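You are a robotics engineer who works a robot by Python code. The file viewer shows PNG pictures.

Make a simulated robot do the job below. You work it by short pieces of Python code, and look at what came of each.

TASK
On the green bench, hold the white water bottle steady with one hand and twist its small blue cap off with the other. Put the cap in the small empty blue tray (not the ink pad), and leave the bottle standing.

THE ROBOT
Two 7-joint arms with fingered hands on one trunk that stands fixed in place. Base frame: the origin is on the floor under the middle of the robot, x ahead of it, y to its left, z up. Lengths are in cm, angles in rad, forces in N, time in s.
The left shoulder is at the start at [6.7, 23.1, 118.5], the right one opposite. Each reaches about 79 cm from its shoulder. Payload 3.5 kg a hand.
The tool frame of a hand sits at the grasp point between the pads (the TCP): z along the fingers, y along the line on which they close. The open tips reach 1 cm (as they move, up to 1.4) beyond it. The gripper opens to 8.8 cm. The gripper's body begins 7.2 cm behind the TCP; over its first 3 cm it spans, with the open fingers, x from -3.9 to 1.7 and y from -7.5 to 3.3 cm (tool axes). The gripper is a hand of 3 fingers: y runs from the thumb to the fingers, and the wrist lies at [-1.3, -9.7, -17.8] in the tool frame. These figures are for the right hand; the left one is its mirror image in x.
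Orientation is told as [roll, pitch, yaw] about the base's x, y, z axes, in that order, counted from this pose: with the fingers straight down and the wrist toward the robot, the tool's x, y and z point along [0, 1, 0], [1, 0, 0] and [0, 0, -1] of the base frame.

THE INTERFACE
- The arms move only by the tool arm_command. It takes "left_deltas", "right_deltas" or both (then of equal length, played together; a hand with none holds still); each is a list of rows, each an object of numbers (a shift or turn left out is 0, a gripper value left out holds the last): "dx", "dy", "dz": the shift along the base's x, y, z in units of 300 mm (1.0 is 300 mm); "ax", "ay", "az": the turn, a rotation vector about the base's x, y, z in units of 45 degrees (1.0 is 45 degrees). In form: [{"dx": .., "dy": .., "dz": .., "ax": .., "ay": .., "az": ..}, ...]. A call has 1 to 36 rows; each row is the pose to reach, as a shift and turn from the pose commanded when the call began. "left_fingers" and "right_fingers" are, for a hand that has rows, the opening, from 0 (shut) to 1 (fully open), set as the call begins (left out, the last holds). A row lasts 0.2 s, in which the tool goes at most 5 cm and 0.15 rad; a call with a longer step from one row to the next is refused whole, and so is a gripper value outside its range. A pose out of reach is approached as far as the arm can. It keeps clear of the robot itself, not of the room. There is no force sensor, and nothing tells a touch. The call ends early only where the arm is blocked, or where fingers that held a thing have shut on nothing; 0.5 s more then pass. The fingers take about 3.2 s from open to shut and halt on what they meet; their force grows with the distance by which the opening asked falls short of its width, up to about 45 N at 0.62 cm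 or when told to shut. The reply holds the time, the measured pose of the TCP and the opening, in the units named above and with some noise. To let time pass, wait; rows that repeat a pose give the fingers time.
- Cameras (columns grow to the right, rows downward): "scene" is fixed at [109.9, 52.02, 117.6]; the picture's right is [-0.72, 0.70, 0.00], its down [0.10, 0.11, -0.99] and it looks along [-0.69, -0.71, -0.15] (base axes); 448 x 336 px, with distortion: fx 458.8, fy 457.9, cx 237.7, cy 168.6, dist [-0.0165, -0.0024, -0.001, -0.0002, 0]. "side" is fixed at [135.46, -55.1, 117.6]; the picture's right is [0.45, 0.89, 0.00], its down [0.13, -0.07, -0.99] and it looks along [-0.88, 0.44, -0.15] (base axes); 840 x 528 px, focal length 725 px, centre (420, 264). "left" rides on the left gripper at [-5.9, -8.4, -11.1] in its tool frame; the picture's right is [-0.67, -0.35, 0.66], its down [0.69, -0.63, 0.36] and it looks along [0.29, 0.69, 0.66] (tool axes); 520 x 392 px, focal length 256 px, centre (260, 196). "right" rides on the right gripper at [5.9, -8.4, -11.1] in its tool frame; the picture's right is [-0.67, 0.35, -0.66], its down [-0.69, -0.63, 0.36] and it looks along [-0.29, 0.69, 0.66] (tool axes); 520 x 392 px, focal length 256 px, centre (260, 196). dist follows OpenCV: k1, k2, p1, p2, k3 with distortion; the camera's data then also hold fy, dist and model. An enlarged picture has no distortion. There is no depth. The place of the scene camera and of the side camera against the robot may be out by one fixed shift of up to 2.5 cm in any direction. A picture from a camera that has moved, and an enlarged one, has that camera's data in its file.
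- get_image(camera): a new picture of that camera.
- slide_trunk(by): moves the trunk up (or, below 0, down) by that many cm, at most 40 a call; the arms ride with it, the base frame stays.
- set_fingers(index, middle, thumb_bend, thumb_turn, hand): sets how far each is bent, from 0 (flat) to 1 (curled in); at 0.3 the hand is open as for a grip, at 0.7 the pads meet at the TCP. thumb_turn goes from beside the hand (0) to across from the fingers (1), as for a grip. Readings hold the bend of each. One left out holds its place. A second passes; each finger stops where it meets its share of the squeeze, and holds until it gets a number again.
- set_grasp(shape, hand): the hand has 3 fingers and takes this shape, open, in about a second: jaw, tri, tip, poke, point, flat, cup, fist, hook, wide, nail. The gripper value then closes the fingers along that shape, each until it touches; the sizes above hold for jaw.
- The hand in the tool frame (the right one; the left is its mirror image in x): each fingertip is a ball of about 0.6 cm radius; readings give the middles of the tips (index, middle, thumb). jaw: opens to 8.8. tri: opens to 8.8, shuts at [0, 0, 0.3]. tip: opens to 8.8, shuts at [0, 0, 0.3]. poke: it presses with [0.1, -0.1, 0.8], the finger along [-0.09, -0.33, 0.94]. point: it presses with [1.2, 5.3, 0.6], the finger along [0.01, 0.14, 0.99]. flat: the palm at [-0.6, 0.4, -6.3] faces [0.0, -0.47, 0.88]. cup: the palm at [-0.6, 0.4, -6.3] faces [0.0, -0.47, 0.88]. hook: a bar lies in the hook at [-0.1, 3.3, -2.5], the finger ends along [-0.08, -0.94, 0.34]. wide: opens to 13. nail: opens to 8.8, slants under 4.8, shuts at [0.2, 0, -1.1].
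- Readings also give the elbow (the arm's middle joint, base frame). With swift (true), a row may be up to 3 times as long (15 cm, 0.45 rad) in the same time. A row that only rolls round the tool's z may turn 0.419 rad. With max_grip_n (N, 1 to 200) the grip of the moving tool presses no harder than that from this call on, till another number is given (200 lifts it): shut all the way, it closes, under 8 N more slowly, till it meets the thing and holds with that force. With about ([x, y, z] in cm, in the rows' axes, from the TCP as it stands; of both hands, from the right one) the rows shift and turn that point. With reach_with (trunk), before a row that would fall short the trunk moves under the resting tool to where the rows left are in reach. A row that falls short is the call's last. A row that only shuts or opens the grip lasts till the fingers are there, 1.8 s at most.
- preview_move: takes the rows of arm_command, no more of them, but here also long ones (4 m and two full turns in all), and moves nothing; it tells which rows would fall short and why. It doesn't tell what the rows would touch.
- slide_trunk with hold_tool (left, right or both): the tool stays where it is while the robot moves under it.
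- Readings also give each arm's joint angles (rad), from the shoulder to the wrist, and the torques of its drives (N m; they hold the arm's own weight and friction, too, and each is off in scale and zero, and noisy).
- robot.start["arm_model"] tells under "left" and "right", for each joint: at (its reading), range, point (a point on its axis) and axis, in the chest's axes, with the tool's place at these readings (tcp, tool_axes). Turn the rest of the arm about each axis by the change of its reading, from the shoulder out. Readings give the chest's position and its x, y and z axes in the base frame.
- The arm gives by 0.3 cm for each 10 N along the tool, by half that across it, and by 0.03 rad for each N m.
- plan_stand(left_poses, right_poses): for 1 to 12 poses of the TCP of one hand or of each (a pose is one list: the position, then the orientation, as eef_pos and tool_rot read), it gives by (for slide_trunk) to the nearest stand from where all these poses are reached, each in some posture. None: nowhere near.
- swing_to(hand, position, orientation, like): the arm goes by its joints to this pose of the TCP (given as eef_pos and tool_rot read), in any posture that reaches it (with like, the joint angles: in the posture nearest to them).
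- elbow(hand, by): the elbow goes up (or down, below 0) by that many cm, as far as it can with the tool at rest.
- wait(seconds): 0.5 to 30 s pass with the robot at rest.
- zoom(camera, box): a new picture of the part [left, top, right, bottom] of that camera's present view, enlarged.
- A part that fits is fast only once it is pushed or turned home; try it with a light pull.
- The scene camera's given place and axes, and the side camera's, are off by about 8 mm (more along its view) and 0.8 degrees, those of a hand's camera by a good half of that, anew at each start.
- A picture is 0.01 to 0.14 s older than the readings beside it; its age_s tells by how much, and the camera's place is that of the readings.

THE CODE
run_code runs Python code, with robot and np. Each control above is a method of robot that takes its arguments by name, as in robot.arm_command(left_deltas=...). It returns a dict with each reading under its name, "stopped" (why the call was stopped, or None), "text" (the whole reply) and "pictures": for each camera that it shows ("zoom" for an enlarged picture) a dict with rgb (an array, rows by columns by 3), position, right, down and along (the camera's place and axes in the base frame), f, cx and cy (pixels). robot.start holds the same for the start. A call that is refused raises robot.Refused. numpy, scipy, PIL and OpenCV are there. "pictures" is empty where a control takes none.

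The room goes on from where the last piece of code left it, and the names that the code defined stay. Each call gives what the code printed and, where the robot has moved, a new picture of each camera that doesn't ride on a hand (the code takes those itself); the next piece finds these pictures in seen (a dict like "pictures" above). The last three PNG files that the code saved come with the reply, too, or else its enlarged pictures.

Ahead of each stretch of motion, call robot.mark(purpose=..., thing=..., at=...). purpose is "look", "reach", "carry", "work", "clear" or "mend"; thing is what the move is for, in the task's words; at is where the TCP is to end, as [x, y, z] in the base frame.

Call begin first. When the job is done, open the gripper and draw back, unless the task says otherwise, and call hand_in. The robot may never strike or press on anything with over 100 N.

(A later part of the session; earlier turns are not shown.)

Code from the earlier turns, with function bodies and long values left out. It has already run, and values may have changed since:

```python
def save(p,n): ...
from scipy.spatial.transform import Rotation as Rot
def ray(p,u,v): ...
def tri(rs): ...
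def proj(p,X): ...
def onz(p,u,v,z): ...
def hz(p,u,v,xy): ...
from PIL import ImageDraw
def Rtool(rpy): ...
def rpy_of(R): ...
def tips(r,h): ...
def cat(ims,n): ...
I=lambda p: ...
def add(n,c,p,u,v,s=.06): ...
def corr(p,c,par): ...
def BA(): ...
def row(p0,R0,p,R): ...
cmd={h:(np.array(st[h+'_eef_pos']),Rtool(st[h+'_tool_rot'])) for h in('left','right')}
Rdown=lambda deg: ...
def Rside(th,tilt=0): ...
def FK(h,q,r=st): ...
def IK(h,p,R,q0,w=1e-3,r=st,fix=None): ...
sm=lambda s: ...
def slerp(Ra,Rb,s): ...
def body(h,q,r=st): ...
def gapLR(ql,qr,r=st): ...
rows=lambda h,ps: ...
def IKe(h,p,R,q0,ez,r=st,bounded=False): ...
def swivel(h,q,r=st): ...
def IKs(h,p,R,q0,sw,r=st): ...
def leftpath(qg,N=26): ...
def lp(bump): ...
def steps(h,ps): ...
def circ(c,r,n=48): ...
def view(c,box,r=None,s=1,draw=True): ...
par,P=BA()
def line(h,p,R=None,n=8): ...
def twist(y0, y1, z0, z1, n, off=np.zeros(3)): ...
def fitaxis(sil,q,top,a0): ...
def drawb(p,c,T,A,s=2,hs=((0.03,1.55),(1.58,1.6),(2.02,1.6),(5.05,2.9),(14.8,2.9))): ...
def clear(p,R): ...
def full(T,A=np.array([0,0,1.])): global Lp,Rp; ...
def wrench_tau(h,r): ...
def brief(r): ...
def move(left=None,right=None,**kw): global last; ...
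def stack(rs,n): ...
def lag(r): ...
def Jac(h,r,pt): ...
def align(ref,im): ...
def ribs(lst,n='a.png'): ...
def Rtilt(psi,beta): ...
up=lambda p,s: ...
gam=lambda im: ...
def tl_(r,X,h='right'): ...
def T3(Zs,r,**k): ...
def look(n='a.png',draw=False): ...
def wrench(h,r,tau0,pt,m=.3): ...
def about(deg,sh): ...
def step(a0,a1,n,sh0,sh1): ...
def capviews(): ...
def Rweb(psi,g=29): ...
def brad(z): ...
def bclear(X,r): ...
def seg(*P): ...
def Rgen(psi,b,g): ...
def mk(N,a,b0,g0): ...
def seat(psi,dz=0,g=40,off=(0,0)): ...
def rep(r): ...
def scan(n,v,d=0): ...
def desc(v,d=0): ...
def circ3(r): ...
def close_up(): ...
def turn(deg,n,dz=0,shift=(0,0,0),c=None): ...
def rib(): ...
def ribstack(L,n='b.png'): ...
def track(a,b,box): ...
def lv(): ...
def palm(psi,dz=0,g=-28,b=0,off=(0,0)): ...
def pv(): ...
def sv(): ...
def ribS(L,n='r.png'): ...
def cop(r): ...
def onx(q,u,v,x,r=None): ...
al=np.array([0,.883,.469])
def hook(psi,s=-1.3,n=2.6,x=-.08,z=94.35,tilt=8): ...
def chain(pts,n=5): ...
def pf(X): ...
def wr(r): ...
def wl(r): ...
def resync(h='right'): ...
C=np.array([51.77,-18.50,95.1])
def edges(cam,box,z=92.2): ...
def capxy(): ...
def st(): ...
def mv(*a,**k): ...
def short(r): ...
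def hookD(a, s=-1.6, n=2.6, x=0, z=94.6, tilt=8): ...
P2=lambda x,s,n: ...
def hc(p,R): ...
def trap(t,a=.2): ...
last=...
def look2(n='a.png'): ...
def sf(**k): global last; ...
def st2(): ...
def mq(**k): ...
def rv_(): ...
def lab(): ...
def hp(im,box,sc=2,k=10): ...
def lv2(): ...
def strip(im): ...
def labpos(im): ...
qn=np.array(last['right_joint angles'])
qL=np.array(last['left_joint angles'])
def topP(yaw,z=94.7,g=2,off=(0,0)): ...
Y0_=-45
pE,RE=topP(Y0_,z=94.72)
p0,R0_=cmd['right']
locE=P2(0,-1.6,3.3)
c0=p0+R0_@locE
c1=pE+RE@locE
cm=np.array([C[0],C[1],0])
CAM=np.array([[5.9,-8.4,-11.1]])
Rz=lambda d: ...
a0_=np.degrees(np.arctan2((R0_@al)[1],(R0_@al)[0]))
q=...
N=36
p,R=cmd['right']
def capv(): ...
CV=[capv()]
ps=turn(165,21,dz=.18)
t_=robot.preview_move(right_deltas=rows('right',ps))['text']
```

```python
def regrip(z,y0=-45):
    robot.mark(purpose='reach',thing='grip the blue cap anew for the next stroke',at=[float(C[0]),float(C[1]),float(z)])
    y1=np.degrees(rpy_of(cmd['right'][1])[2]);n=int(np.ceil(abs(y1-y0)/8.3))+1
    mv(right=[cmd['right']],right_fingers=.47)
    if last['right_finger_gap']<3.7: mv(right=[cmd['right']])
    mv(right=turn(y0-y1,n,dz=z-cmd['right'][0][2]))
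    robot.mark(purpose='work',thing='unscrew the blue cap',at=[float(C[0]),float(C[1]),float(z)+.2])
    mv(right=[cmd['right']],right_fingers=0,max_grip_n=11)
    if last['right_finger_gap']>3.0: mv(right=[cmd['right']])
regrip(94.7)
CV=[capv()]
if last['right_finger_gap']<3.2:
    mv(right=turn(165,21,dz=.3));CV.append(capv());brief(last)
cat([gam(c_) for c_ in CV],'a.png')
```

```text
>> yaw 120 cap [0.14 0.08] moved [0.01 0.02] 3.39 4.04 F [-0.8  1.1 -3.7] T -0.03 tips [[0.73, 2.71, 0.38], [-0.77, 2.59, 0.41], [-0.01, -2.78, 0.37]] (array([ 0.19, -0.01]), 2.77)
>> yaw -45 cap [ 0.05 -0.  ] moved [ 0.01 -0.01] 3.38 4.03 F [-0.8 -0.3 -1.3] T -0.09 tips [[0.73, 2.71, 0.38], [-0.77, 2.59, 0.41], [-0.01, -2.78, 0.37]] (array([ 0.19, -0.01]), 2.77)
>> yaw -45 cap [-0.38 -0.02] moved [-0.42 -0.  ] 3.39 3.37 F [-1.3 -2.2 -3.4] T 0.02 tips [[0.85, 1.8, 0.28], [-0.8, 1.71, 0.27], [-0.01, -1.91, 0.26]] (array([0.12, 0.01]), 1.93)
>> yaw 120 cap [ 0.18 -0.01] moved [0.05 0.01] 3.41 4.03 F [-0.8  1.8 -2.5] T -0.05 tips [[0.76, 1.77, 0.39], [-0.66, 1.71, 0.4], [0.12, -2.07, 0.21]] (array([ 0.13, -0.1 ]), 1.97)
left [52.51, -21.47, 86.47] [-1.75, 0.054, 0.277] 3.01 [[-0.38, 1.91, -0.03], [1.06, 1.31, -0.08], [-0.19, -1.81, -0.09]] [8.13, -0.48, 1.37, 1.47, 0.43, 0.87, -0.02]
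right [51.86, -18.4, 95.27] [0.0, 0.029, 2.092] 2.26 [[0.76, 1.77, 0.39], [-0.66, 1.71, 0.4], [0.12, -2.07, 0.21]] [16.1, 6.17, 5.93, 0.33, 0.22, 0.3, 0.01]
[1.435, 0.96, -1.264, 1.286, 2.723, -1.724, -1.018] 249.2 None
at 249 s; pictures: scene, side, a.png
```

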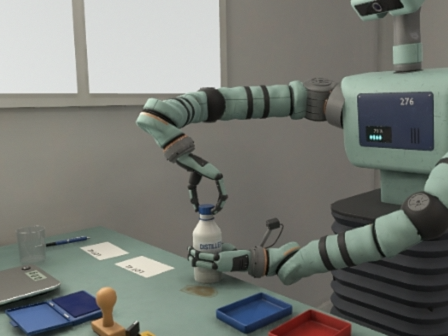

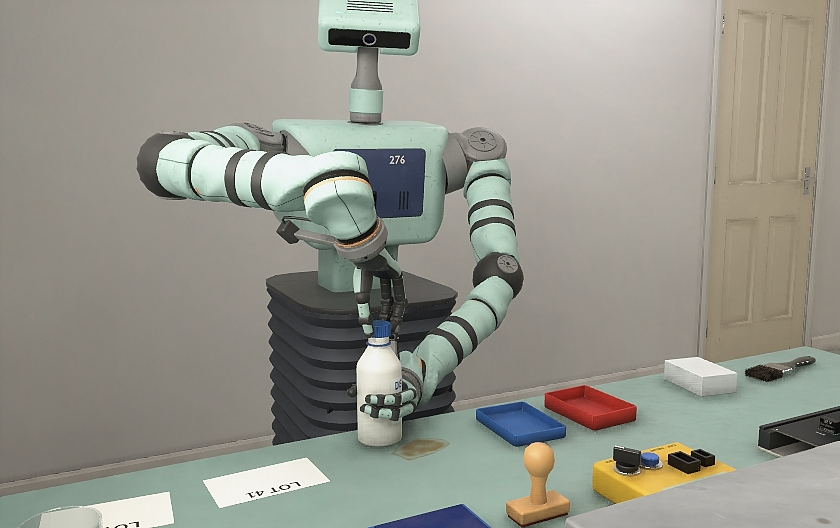

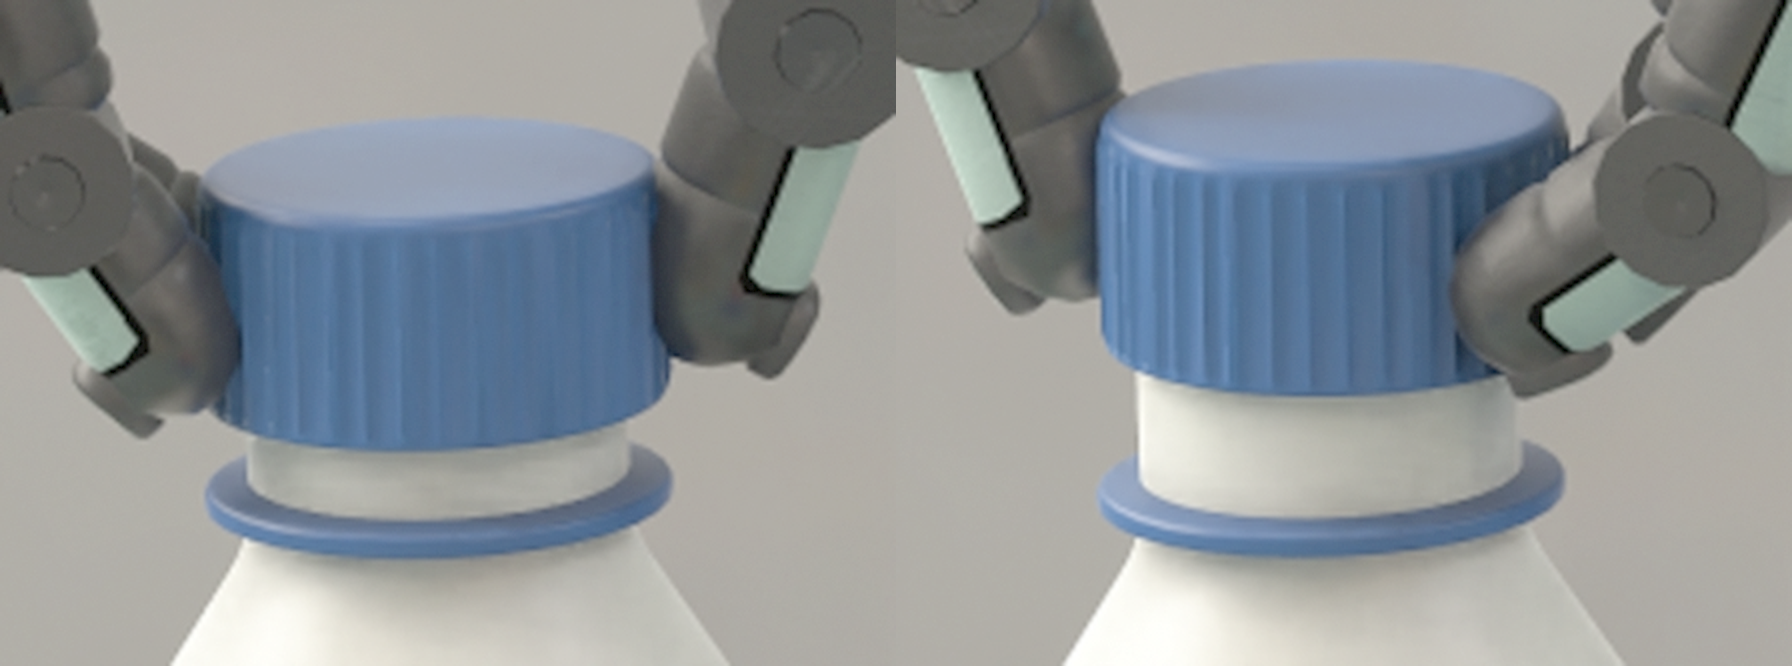

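```python
robot.mark(purpose='carry',thing='lift the blue cap off the bottle',at=[float(C[0]),float(C[1]),98.5])
p,R=cmd['right']
mv(right=[(p+[0,0,.25],R),(p+[0,0,.55],R)]);CV=[CV[-1],capv()];brief(last)
cat([gam(c_) for c_ in CV],'a.png')
```

```text
>> yaw 120 cap [0.2 0. ] moved [0.03 0.01] 3.4 4.04 F [-0.4  1.1 -4.1] T -0.01 tips [[0.76, 1.77, 0.39], [-0.66, 1.71, 0.4], [0.01, -1.98, 0.19]] (array([ 0.13, -0.05]), 1.93)
left [52.52, -21.46, 86.47] [-1.75, 0.056, 0.277] 3.01 [[-0.38, 1.91, -0.03], [1.06, 1.31, -0.08], [-0.19, -1.81, -0.09]] [7.9, -1.05, 1.59, 0.97, 0.45, 0.7, 0.01]
right [51.9, -18.38, 95.7] [-0.001, 0.03, 2.089] 2.31 [[0.76, 1.77, 0.39], [-0.66, 1.71, 0.4], [0.01, -1.98, 0.19]] [16.83, 6.74, 6.06, -0.12, 0.3, 0.21, 0.0]
[1.443, 0.965, -1.262, 1.29, 2.73, -1.731, -1.005] 249.9 None
at 250 s; pictures: scene, side, a.png
```

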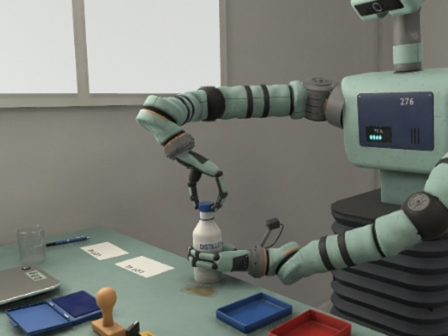

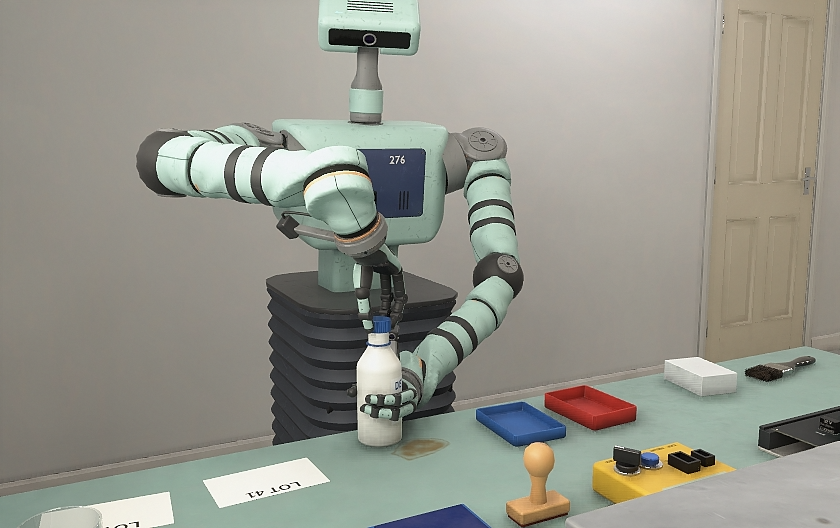

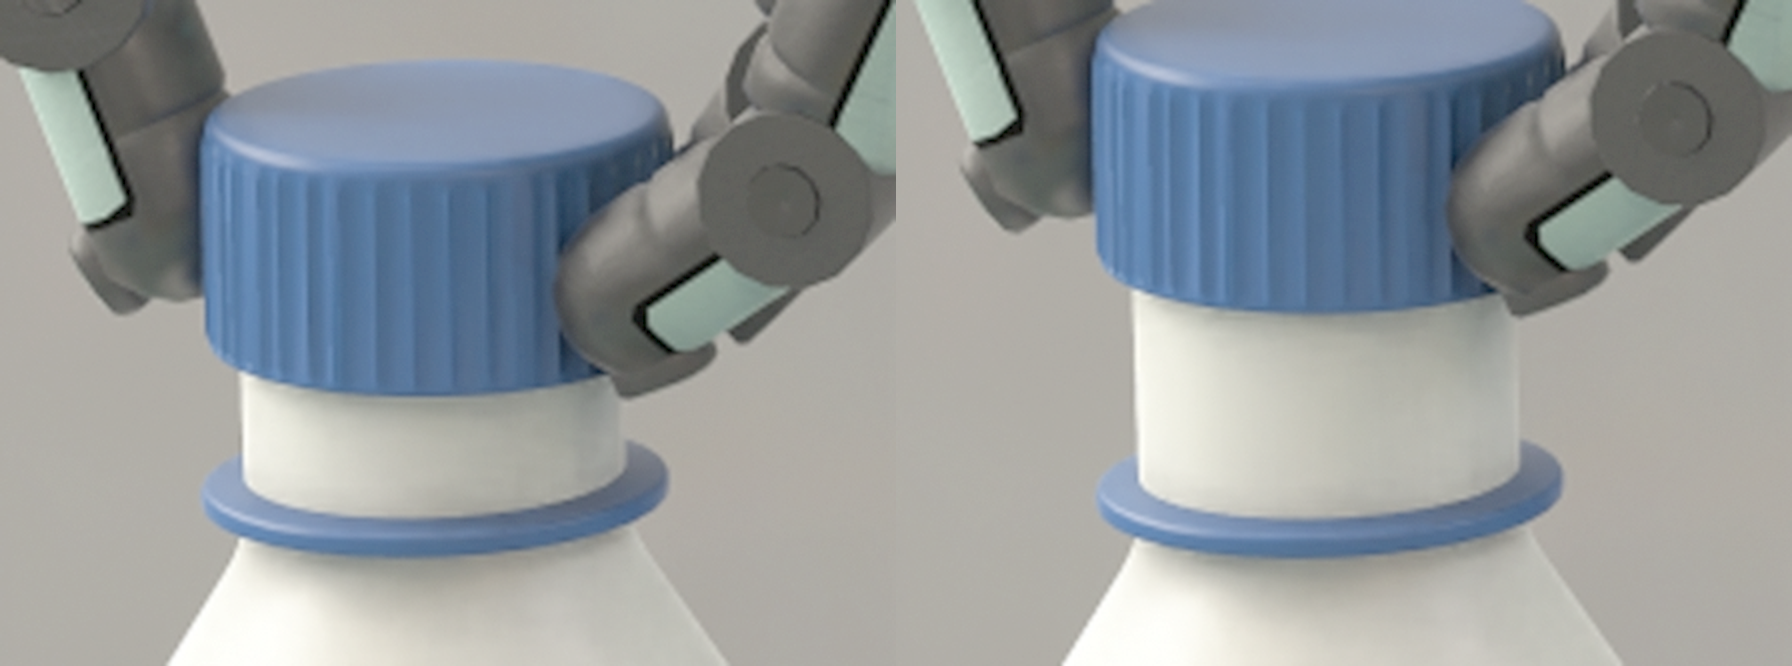

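```python
qn=np.array(last['right_joint angles']);qL=np.array(last['left_joint angles'])
def carry(yaw,zE=83.2,N=20):
    p0,R0_=cmd['right'];pE=np.array([56.9,-.05,zE]);RE=Rweb(yaw,2);ps=[]
    for i in range(1,N+1):
        t=i/N;u=sm(np.clip((t-.15)/.65,0,1));p=p0+(pE-p0)*u
        p[2]=p0[2]+3.2*sm(min(1,t/.28))+(zE-p0[2]-3.2)*sm(np.clip((t-.42)/.58,0,1));ps.append((p,slerp(R0_,RE,float(u))))
    return ps
for yaw in (60,75,90,105):
    ps=carry(yaw);q=qn.copy();o=[]
    for p,R in ps+[(np.array([56.9,-.05,81.3]),ps[-1][1])]:
        q,e=IK('right',p,R,q,r=last);B_=body('right',q,last);B_=np.vstack([B_[:30],B_[50:]]);o.append([bclear(B_[:,:3],B_[:,3]),gapLR(qL,q,last),-e])
    print(yaw,np.min(o,0).round(2),np.round(o[-1],2),q.round(2),FK('right',q,last)[2][[3,5]].round(0),steps('right',ps))
    print('   ',robot.preview_move(right_deltas=rows('right',ps+[(np.array([56.9,-.05,81.3]),ps[-1][1])]))['text'][:250])
pz,im=view('side',[465,385,580,455],draw=False);q_=corr(pz,'side',par);d=ImageDraw.Draw(im)
for z_ in (81.5,80.02):
    for sx in(-1,1):
        for sy in(-1,1):
            u,v=proj(q_,np.array([56.9+sx*5.25,-.05+sy*3.75,z_]));d.ellipse([u-2,v-2,u+2,v+2],fill='red')
u,v=proj(q_,np.array([56.9,-.05,80.25]));d.ellipse([u-2,v-2,u+2,v+2],fill='yellow');im.resize((1680,1056)).save('a.png')
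```

```text
60 [ 3.15  5.24 -0.  ] [ 3.15  5.59 -0.  ] [ 1.48  0.52 -1.67  1.18  1.86 -0.59 -0.01] [[ 36. -28. 112.]
 [ 53.  -9.  99.]] (np.float64(2.535416080372748), 0.12059216224521588)
    every row is in reach
right fingertips at the last pose, as now bent (base frame): [[57.1, 2.0, 81.1], [58.3, 1.1, 81.1], [55.9, -1.7, 81.4]]
75 [ 2.39  4.86 -0.  ] [ 2.39  4.86 -0.  ] [ 1.41  0.48 -1.52  1.03  2.15 -0.8  -0.5 ] [[ 36. -27. 110.]
 [ 56.  -9.  99.]] (np.float64(2.535416080372748), 0.09044412168391185)
    every row is in reach
right fingertips at the last pose, as now bent (base frame): [[56.6, 2.0, 81.1], [58.0, 1.5, 81.1], [56.4, -1.9, 81.4]]
90 [ 2.49  4.53 -0.  ] [ 2.49  4.53 -0.  ] [ 1.38  0.39 -1.39  0.82  2.33 -1.08 -0.84] [[ 36. -25. 108.]
 [ 58.  -9.  99.]] (np.float64(2.535416080372748), 0.060296081122607925)
    every row is in reach
right fingertips at the last pose, as now bent (base frame): [[56.1, 1.8, 81.1], [57.6, 1.7, 81.1], [56.9, -2.0, 81.4]]
105 [ 3.3   3.85 -0.  ] [ 3.3   3.85 -0.  ] [ 1.41  0.22 -1.33  0.49  2.5  -1.39 -1.12] [[ 36. -20. 108.]
 [ 60.  -8.  99.]] (np.float64(2.535416080372748), 0.030148040561303997)
    every row is in reach
right fingertips at the last pose, as now bent (base frame): [[55.7, 1.6, 81.1], [57.1, 1.8, 81.1], [57.4, -1.9, 81.4]]
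at 250 s; pictures: scene, side, a.png
```

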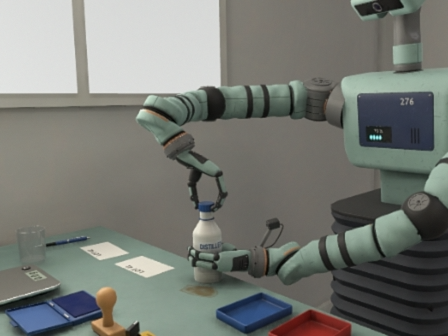

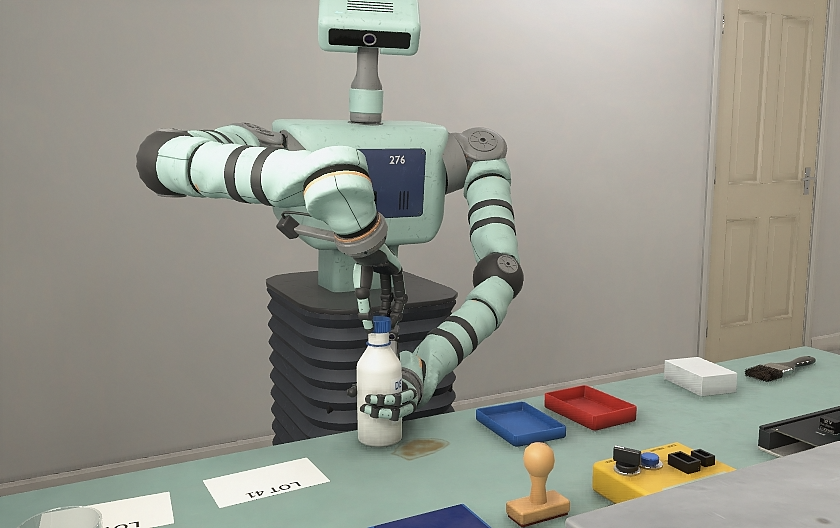

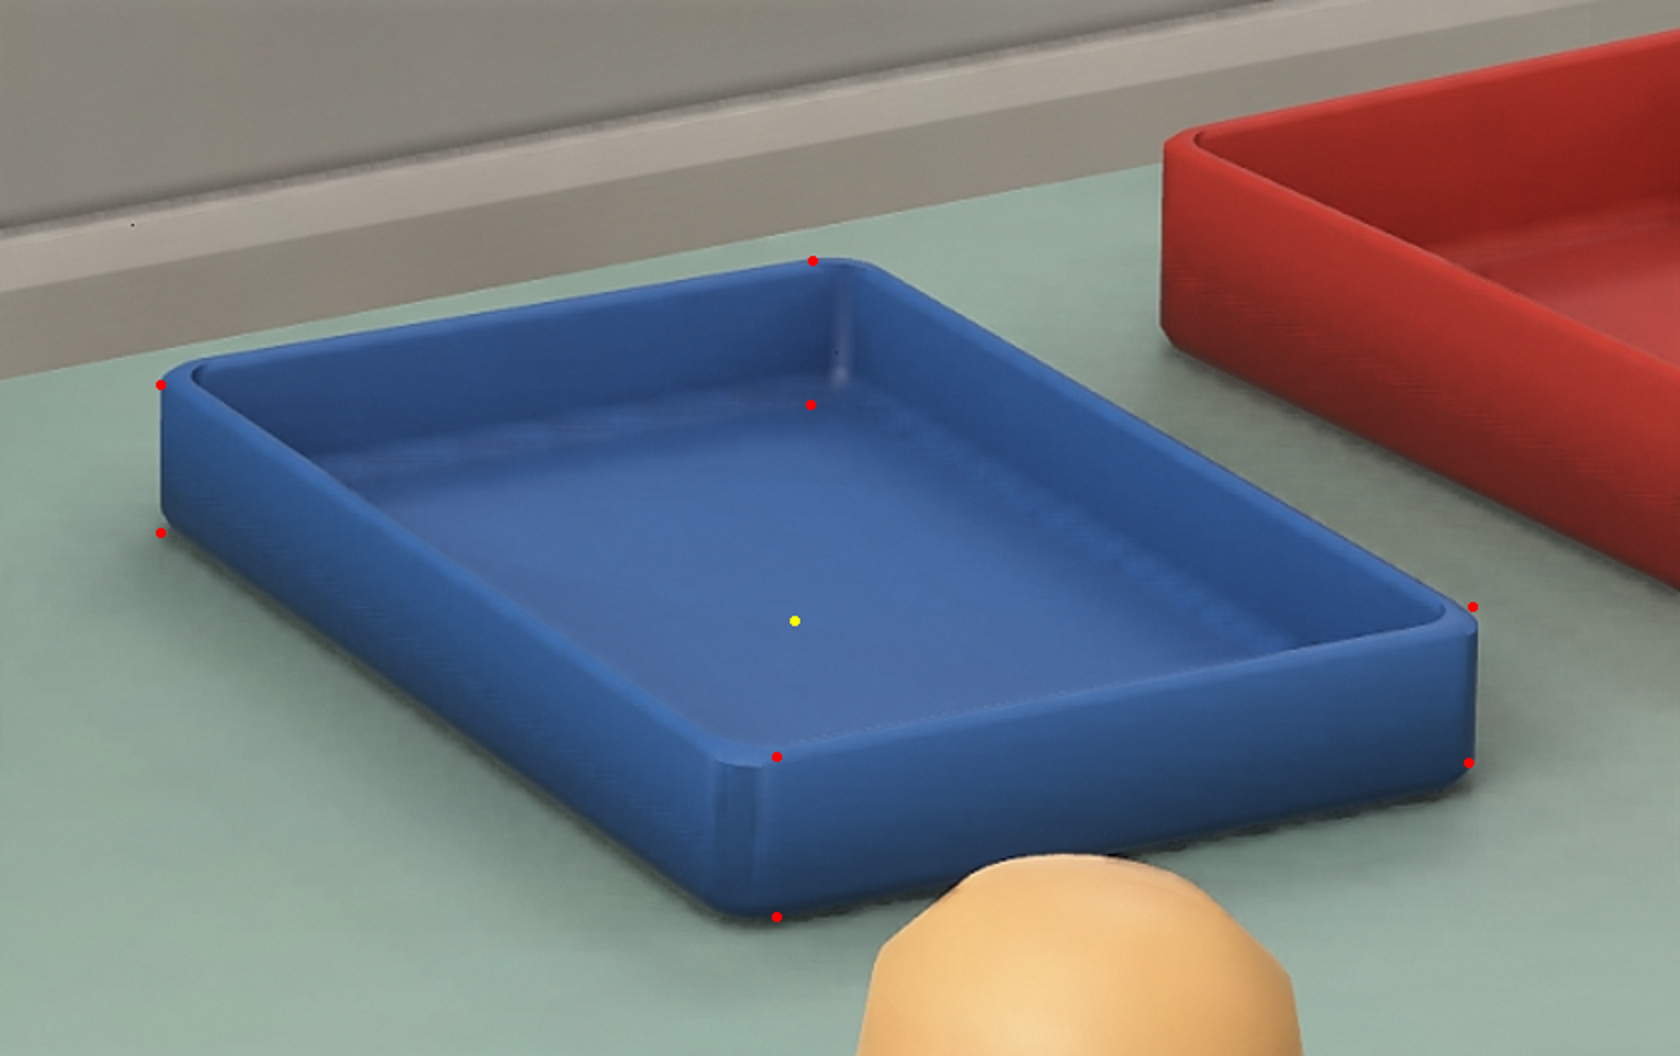

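```python
def carry(yaw,zE=83.2,N=22,xy=(56.7,-.25)):
    p0,R0_=cmd['right'];pE=np.array([*xy,zE]);RE=Rweb(yaw,2);ps=[]
    for i in range(1,N+1):
        t=i/N;u=sm(np.clip((t-.15)/.68,0,1));p=p0+(pE-p0)*u
        p[2]=p0[2]+3.2*sm(min(1,t/.27))+(zE-p0[2]-3.2)*sm(np.clip((t-.42)/.58,0,1));ps.append((p,slerp(R0_,RE,float(trap((t-.15)/.8,.25)))))
    return ps
for yaw in (20,35,45):
    ps=carry(yaw);q=qn.copy();o=[];fin=[(np.r_[ps[-1][0][:2],81.3],ps[-1][1])]
    for p,R in ps+fin:
        q,e=IK('right',p,R,q,r=last);B_=body('right',q,last);B_=np.vstack([B_[:30],B_[50:]]);o.append([bclear(B_[:,:3],B_[:,3]),gapLR(qL,q,last),-e])
    print(yaw,np.min(o,0).round(2),np.round(o[-1],2),q.round(2),FK('right',q,last)[2][[3,5]].round(0),steps('right',ps))
    print('   ',robot.preview_move(right_deltas=rows('right',ps+fin))['text'][:250])
print(np.array([p for p,R in ps]).round(1))
```

```text
20 [ 3.64  5.2  -0.  ] [ 6.63  5.2  -0.  ] [ 1.57  0.49 -1.78  1.37  1.13 -0.86  1.52] [[ 37. -26. 114.]
 [ 49.  -5.  99.]] (np.float64(2.3052353264006973), 0.13222191302987388)
    every row is in reach
right fingertips at the last pose, as now bent (base frame): [[58.1, 1.2, 81.1], [58.5, -0.2, 81.1], [54.8, -0.8, 81.4]]
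35 [ 3.64  5.22 -0.  ] [ 5.1   5.22 -0.  ] [ 1.55  0.53 -1.77  1.34  1.23 -0.66  1.08] [[ 37. -28. 114.]
 [ 50.  -6.  99.]] (np.float64(2.3052353264006973), 0.11238862607539275)
    every row is in reach
right fingertips at the last pose, as now bent (base frame): [[57.7, 1.5, 81.1], [58.5, 0.2, 81.1], [55.1, -1.3, 81.4]]
45 [ 3.64  5.23 -0.  ] [ 4.29  5.72 -0.  ] [ 1.57  0.53 -1.81  1.3   1.44 -0.52  0.7 ] [[ 37. -28. 114.]
 [ 51.  -8.  99.]] (np.float64(2.3052353264006973), 0.09916643477240547)
    every row is in reach
right fingertips at the last pose, as now bent (base frame): [[57.4, 1.7, 81.1], [58.4, 0.5, 81.1], [55.3, -1.6, 81.4]]
[[ 51.8 -18.5  95.8]
 [ 51.8 -18.5  96.4]
 [ 51.8 -18.5  97.2]
 [ 51.9 -18.3  97.9]
 [ 52.  -17.8  98.5]
 [ 52.2 -16.9  98.8]
 [ 52.6 -15.7  98.8]
 [ 53.  -14.2  98.8]
 [ 53.4 -12.5  98.8]
 [ 53.9 -10.8  98.6]
 [ 54.4  -9.   97.9]
 [ 54.9  -7.1  96.9]
 [ 55.3  -5.4  95.5]
 [ 55.7  -3.8  93.9]
 [ 56.1  -2.5  92.1]
 [ 56.4  -1.4  90.3]
 [ 56.6  -0.6  88.5]
 [ 56.7  -0.3  86.8]
 [ 56.7  -0.2  85.4]
 [ 56.7  -0.2  84.2]
 [ 56.7  -0.2  83.5]
 [ 56.7  -0.2  83.2]]
at 250 s; pictures: scene, side
```

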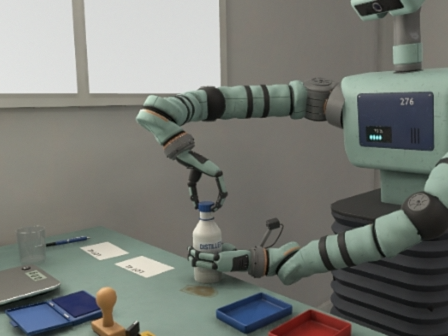

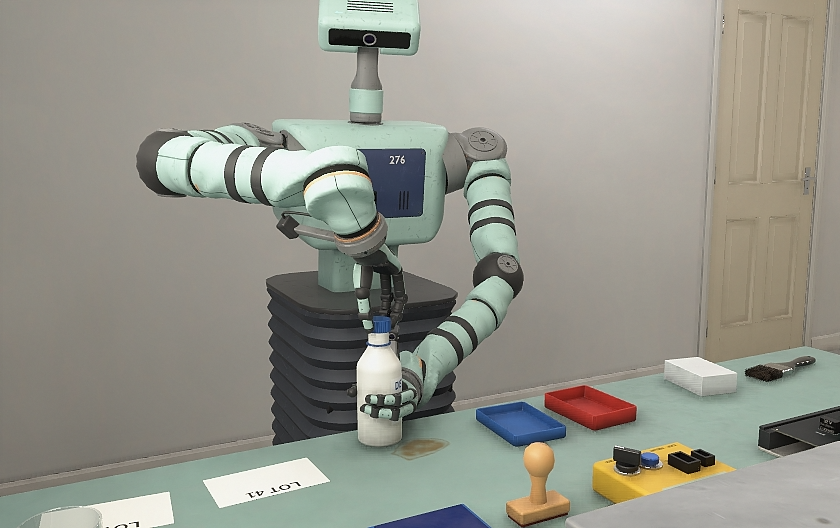

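```python
ps=carry(25,zE=82.4)
robot.mark(purpose='carry',thing='the blue cap into the small blue tray',at=[56.7,-.25,81.3])
move(right=ps)
def look3(n='a.png'):
    a=view('scene',[212,270,300,336],s=2,draw=False)[1];pz,b=view('side',[465,375,580,447],draw=False);q_=corr(pz,'side',par);d=ImageDraw.Draw(b)
    P_=np.array(last['right_eef_pos'])
    for dz_ in(-1.05,.52):
        for u,v in proj(q_,circ([P_[0],P_[1],P_[2]+dz_],1.61)):d.ellipse([u-1,v-1,u+1,v+1],fill='red')
    dd=view('right',[150,90,450,330],s=2,draw=False)[1];c=view('side',[290,280,570,456],draw=False)[1]
    stack([[gam(a),gam(b)],[gam(c),gam(dd).resize((868,654))]],n)
look3()
```

```text
left [52.62, -21.5, 86.19] [-1.75, 0.064, 0.279] 3.06 [[-0.72, 1.8, 0.1], [0.9, 1.33, 0.06], [-0.43, -1.79, -0.03]] [10.55, -1.39, 2.42, 2.43, -0.13, -0.03, -0.01]
right [56.75, -0.17, 82.65] [0.0, 0.033, 0.433] 2.36 [[0.76, 1.77, 0.39], [-0.72, 1.76, 0.29], [0.08, -2.05, 0.29]] [17.27, 5.07, 5.57, -1.04, -0.23, 0.15, 0.01]
[1.627, 0.525, -1.813, 1.415, 1.173, -0.787, 1.436] 254.6 None
at 255 s; pictures: scene, side, a.png
```

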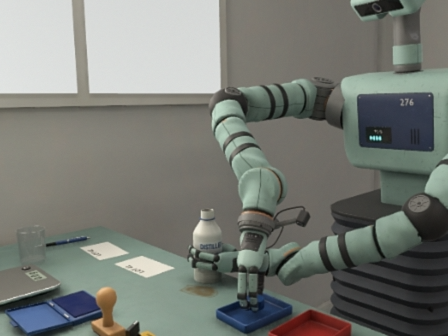

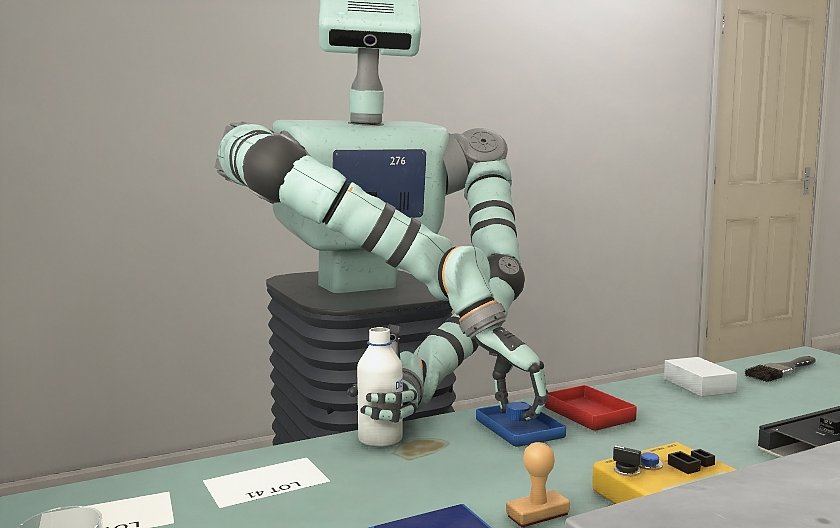

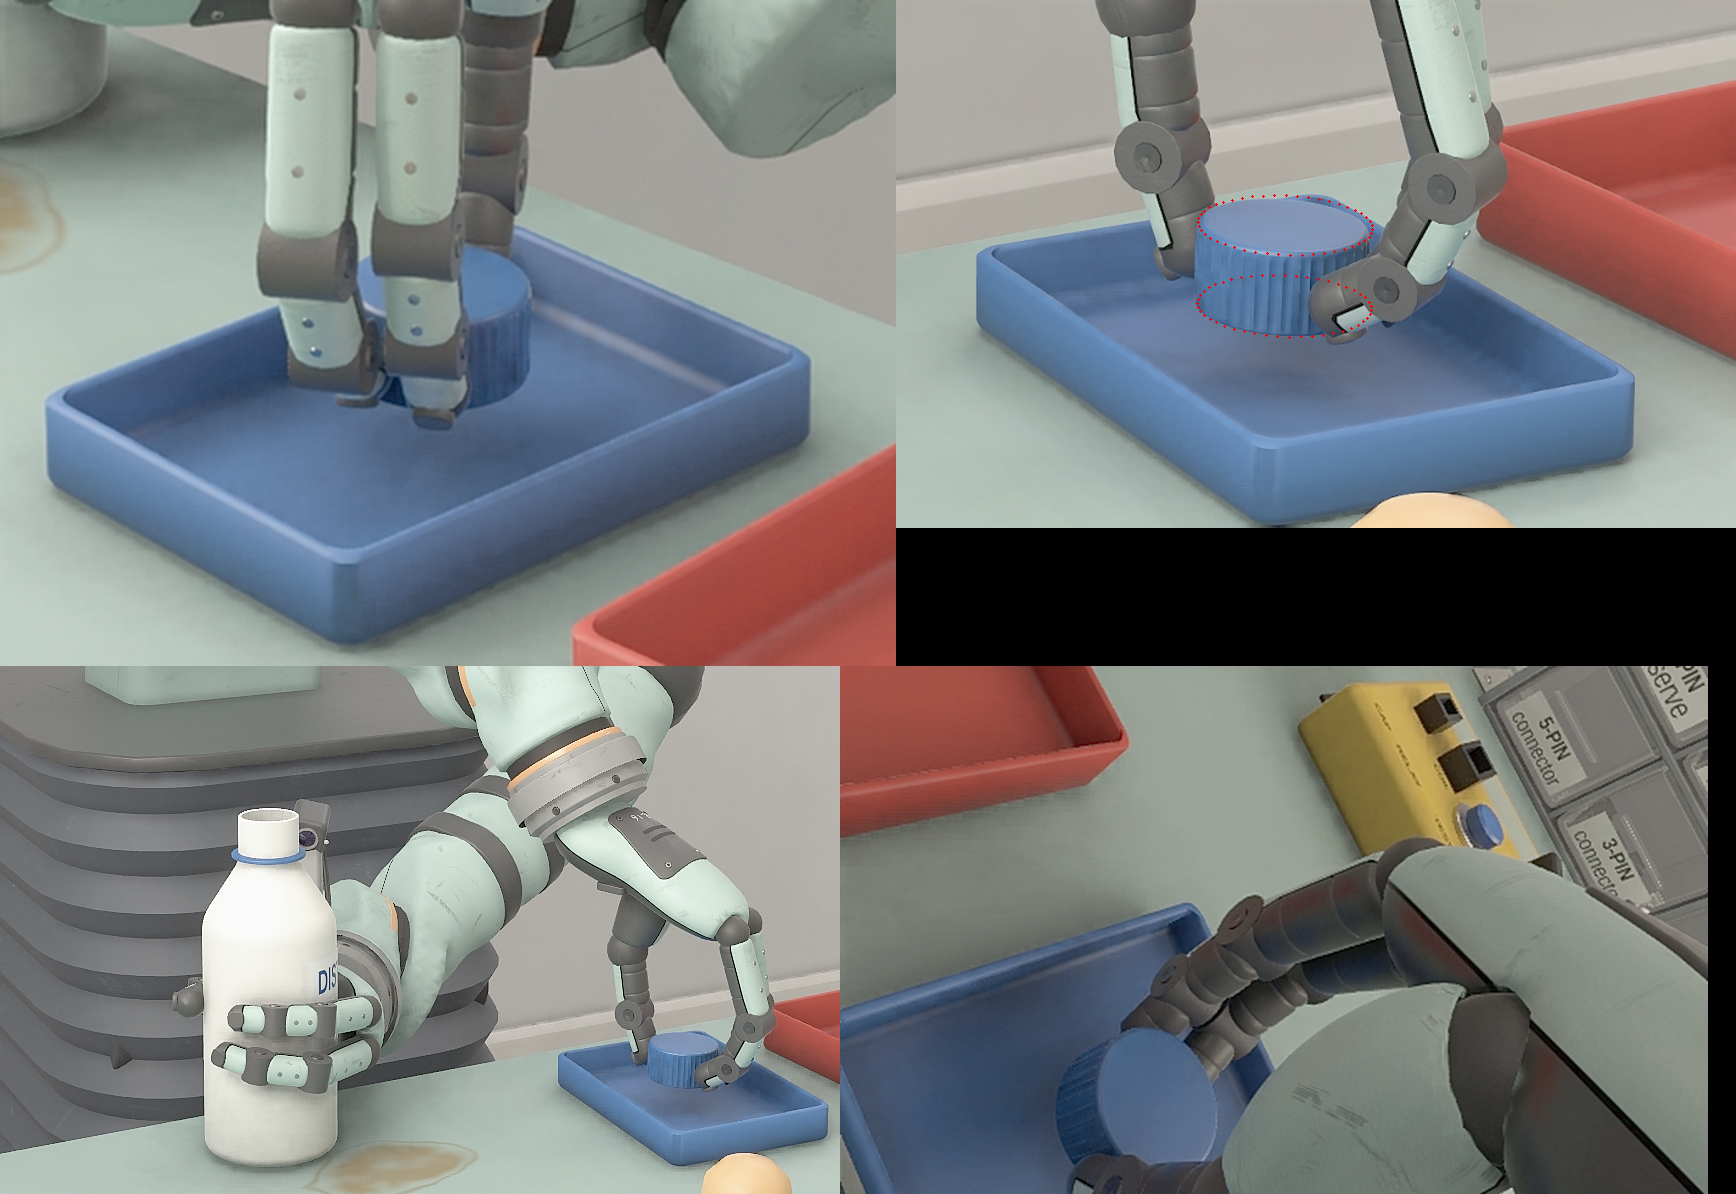

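```python
p,R=cmd['right']
move(right=line('right',p+[0,0,-1.27],R,4))
robot.mark(purpose='clear',thing='let go of the cap in the blue tray',at=[float(v) for v in cmd['right'][0]])
move(right=[cmd['right']],right_fingers=.47)
look3()
print(robot.start['left_eef_pos'],robot.start['left_tool_rot'],robot.start['right_eef_pos'],robot.start['right_tool_rot'])
print(cmd['left'][0],cmd['left'][1].round(2),tl_(last,[C[0],C[1],86.5],'left'))
```

```text
left [52.59, -21.48, 86.2] [-1.75, 0.063, 0.278] 3.06 [[-0.72, 1.8, 0.1], [0.9, 1.33, 0.06], [-0.43, -1.79, -0.03]] [10.79, -2.2, 2.32, 2.23, -0.22, -0.13, 0.03]
right [56.79, -0.12, 81.46] [-0.001, 0.029, 0.433] 2.36 [[0.82, 1.65, 0.28], [-0.72, 1.76, 0.29], [0.08, -2.05, 0.29]] [14.44, 5.12, 4.3, -0.59, -0.04, 0.06, -0.02]
[1.6, 0.51, -1.812, 1.393, 1.14, -0.778, 1.445] 255.8 None
left [52.6, -21.48, 86.2] [-1.75, 0.063, 0.278] 3.06 [[-0.72, 1.8, 0.1], [0.9, 1.33, 0.06], [-0.43, -1.79, -0.03]] [10.3, -2.05, 2.74, 2.66, -0.09, -0.15, -0.06]
right [56.79, -0.13, 81.45] [-0.001, 0.029, 0.433] 4.43 [[0.77, 3.01, 0.26], [-0.82, 2.73, 0.3], [0.01, -2.66, 0.27]] [14.75, 4.24, 4.28, -0.71, 0.01, 0.04, -0.09]
[1.599, 0.51, -1.812, 1.393, 1.136, -0.778, 1.447] 257.5 None
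[46.68, -2.12, 116.17] [-0.001, 0.001, 0.001] [40.03, -39.27, 116.41] [0.003, 0.001, 0.0]
[ 52.63 -21.39  86.46] [[-0.01  0.96  0.28]
 [-0.19  0.28 -0.94]
 [-0.98 -0.06  0.18]] [-0.85  0.   -2.99]
at 258 s; pictures: scene, side, a.png
```

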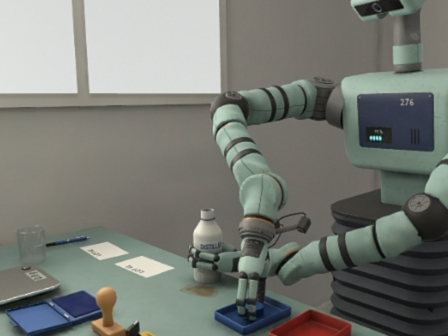

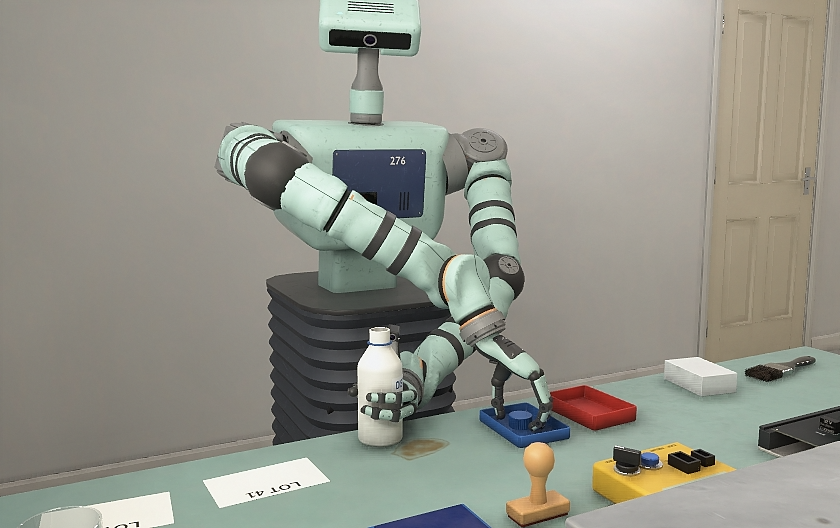

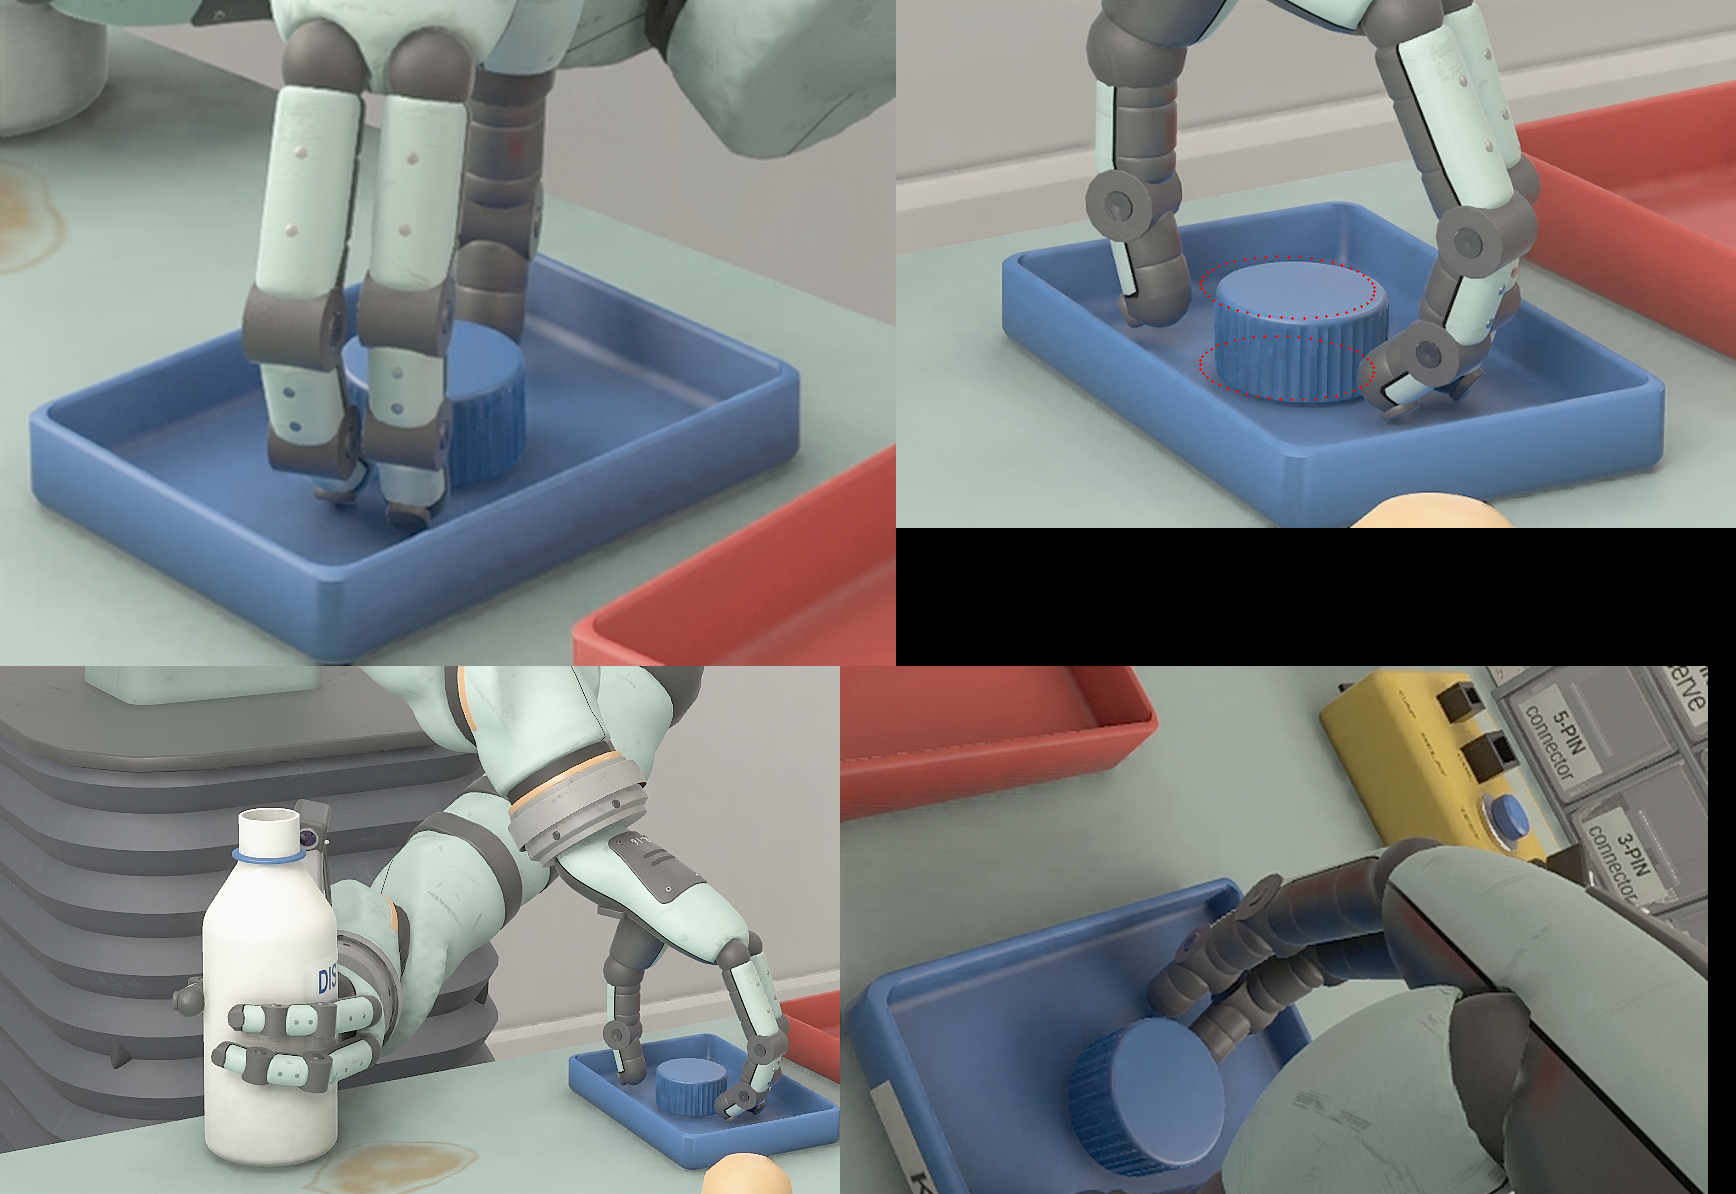

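```python
p0,R0_=cmd['right'];pE=np.array([47,-31,108.]);RE=Rweb(15,2);N=18;ps=[]
for i in range(1,N+1):
    t=i/N;u=sm(np.clip((t-.3)/.7,0,1));p=p0+(pE-p0)*u;p[2]=p0[2]+(pE[2]-p0[2])*sm(min(1,t/.7));ps.append((p,slerp(R0_,RE,float(u))))
q=np.array(last['right_joint angles']);qL=np.array(last['left_joint angles']);o=[]
for p,R in ps:
    q,e=IK('right',p,R,q,r=last);B_=body('right',q,last);o.append([bclear(B_[:,:3],B_[:,3]),gapLR(qL,q,last),-e])
print(np.min(o,0).round(2),steps('right',ps));t_=robot.preview_move(right_deltas=rows('right',ps))['text'];print(t_)
if 'every row' in t_ and np.min(o,0)[0]>3:
    robot.mark(purpose='clear',thing='right hand away from the tray',at=[float(v) for v in pE]);move(right=ps)
a=view('scene',[165,195,295,292],s=2,draw=False)[1];b=view('side',[310,315,530,455],draw=False)[1];c=view('left',[0,0,520,392],s=2,draw=False)[1];d=view('right',[100,100,360,296],s=2,draw=False)[1]
stack([[gam(a),gam(b)],[gam(c).resize((868,654)),gam(d).resize((868,654))]],'a.png')
```

```text
[ 6.4   5.66 -0.  ] (np.float64(4.111854803198892), 0.020713164146312947)
every row is in reach
right fingertips at the last pose, as now bent (base frame): [[49.8, -29.4, 107.8], [49.9, -31.0, 107.8], [44.4, -31.6, 108.0]]
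left [52.59, -21.54, 86.23] [-1.75, 0.066, 0.28] 3.06 [[-0.71, 1.81, 0.02], [0.98, 1.29, -0.18], [-0.27, -1.78, -0.14]] [9.76, -1.62, 2.58, 1.89, -0.1, -0.13, -0.12]
right [47.01, -30.77, 108.27] [0.003, 0.034, 0.265] 4.16 [[0.66, 2.57, 0.31], [-0.74, 2.72, 0.32], [0.01, -2.66, 0.27]] [8.57, -0.34, 6.2, -1.8, -0.11, 0.22, 0.05]
[2.005, 1.738, -1.731, 2.101, 1.897, -1.101, 0.853] 261.6 None
at 262 s; pictures: scene, side, a.png
```

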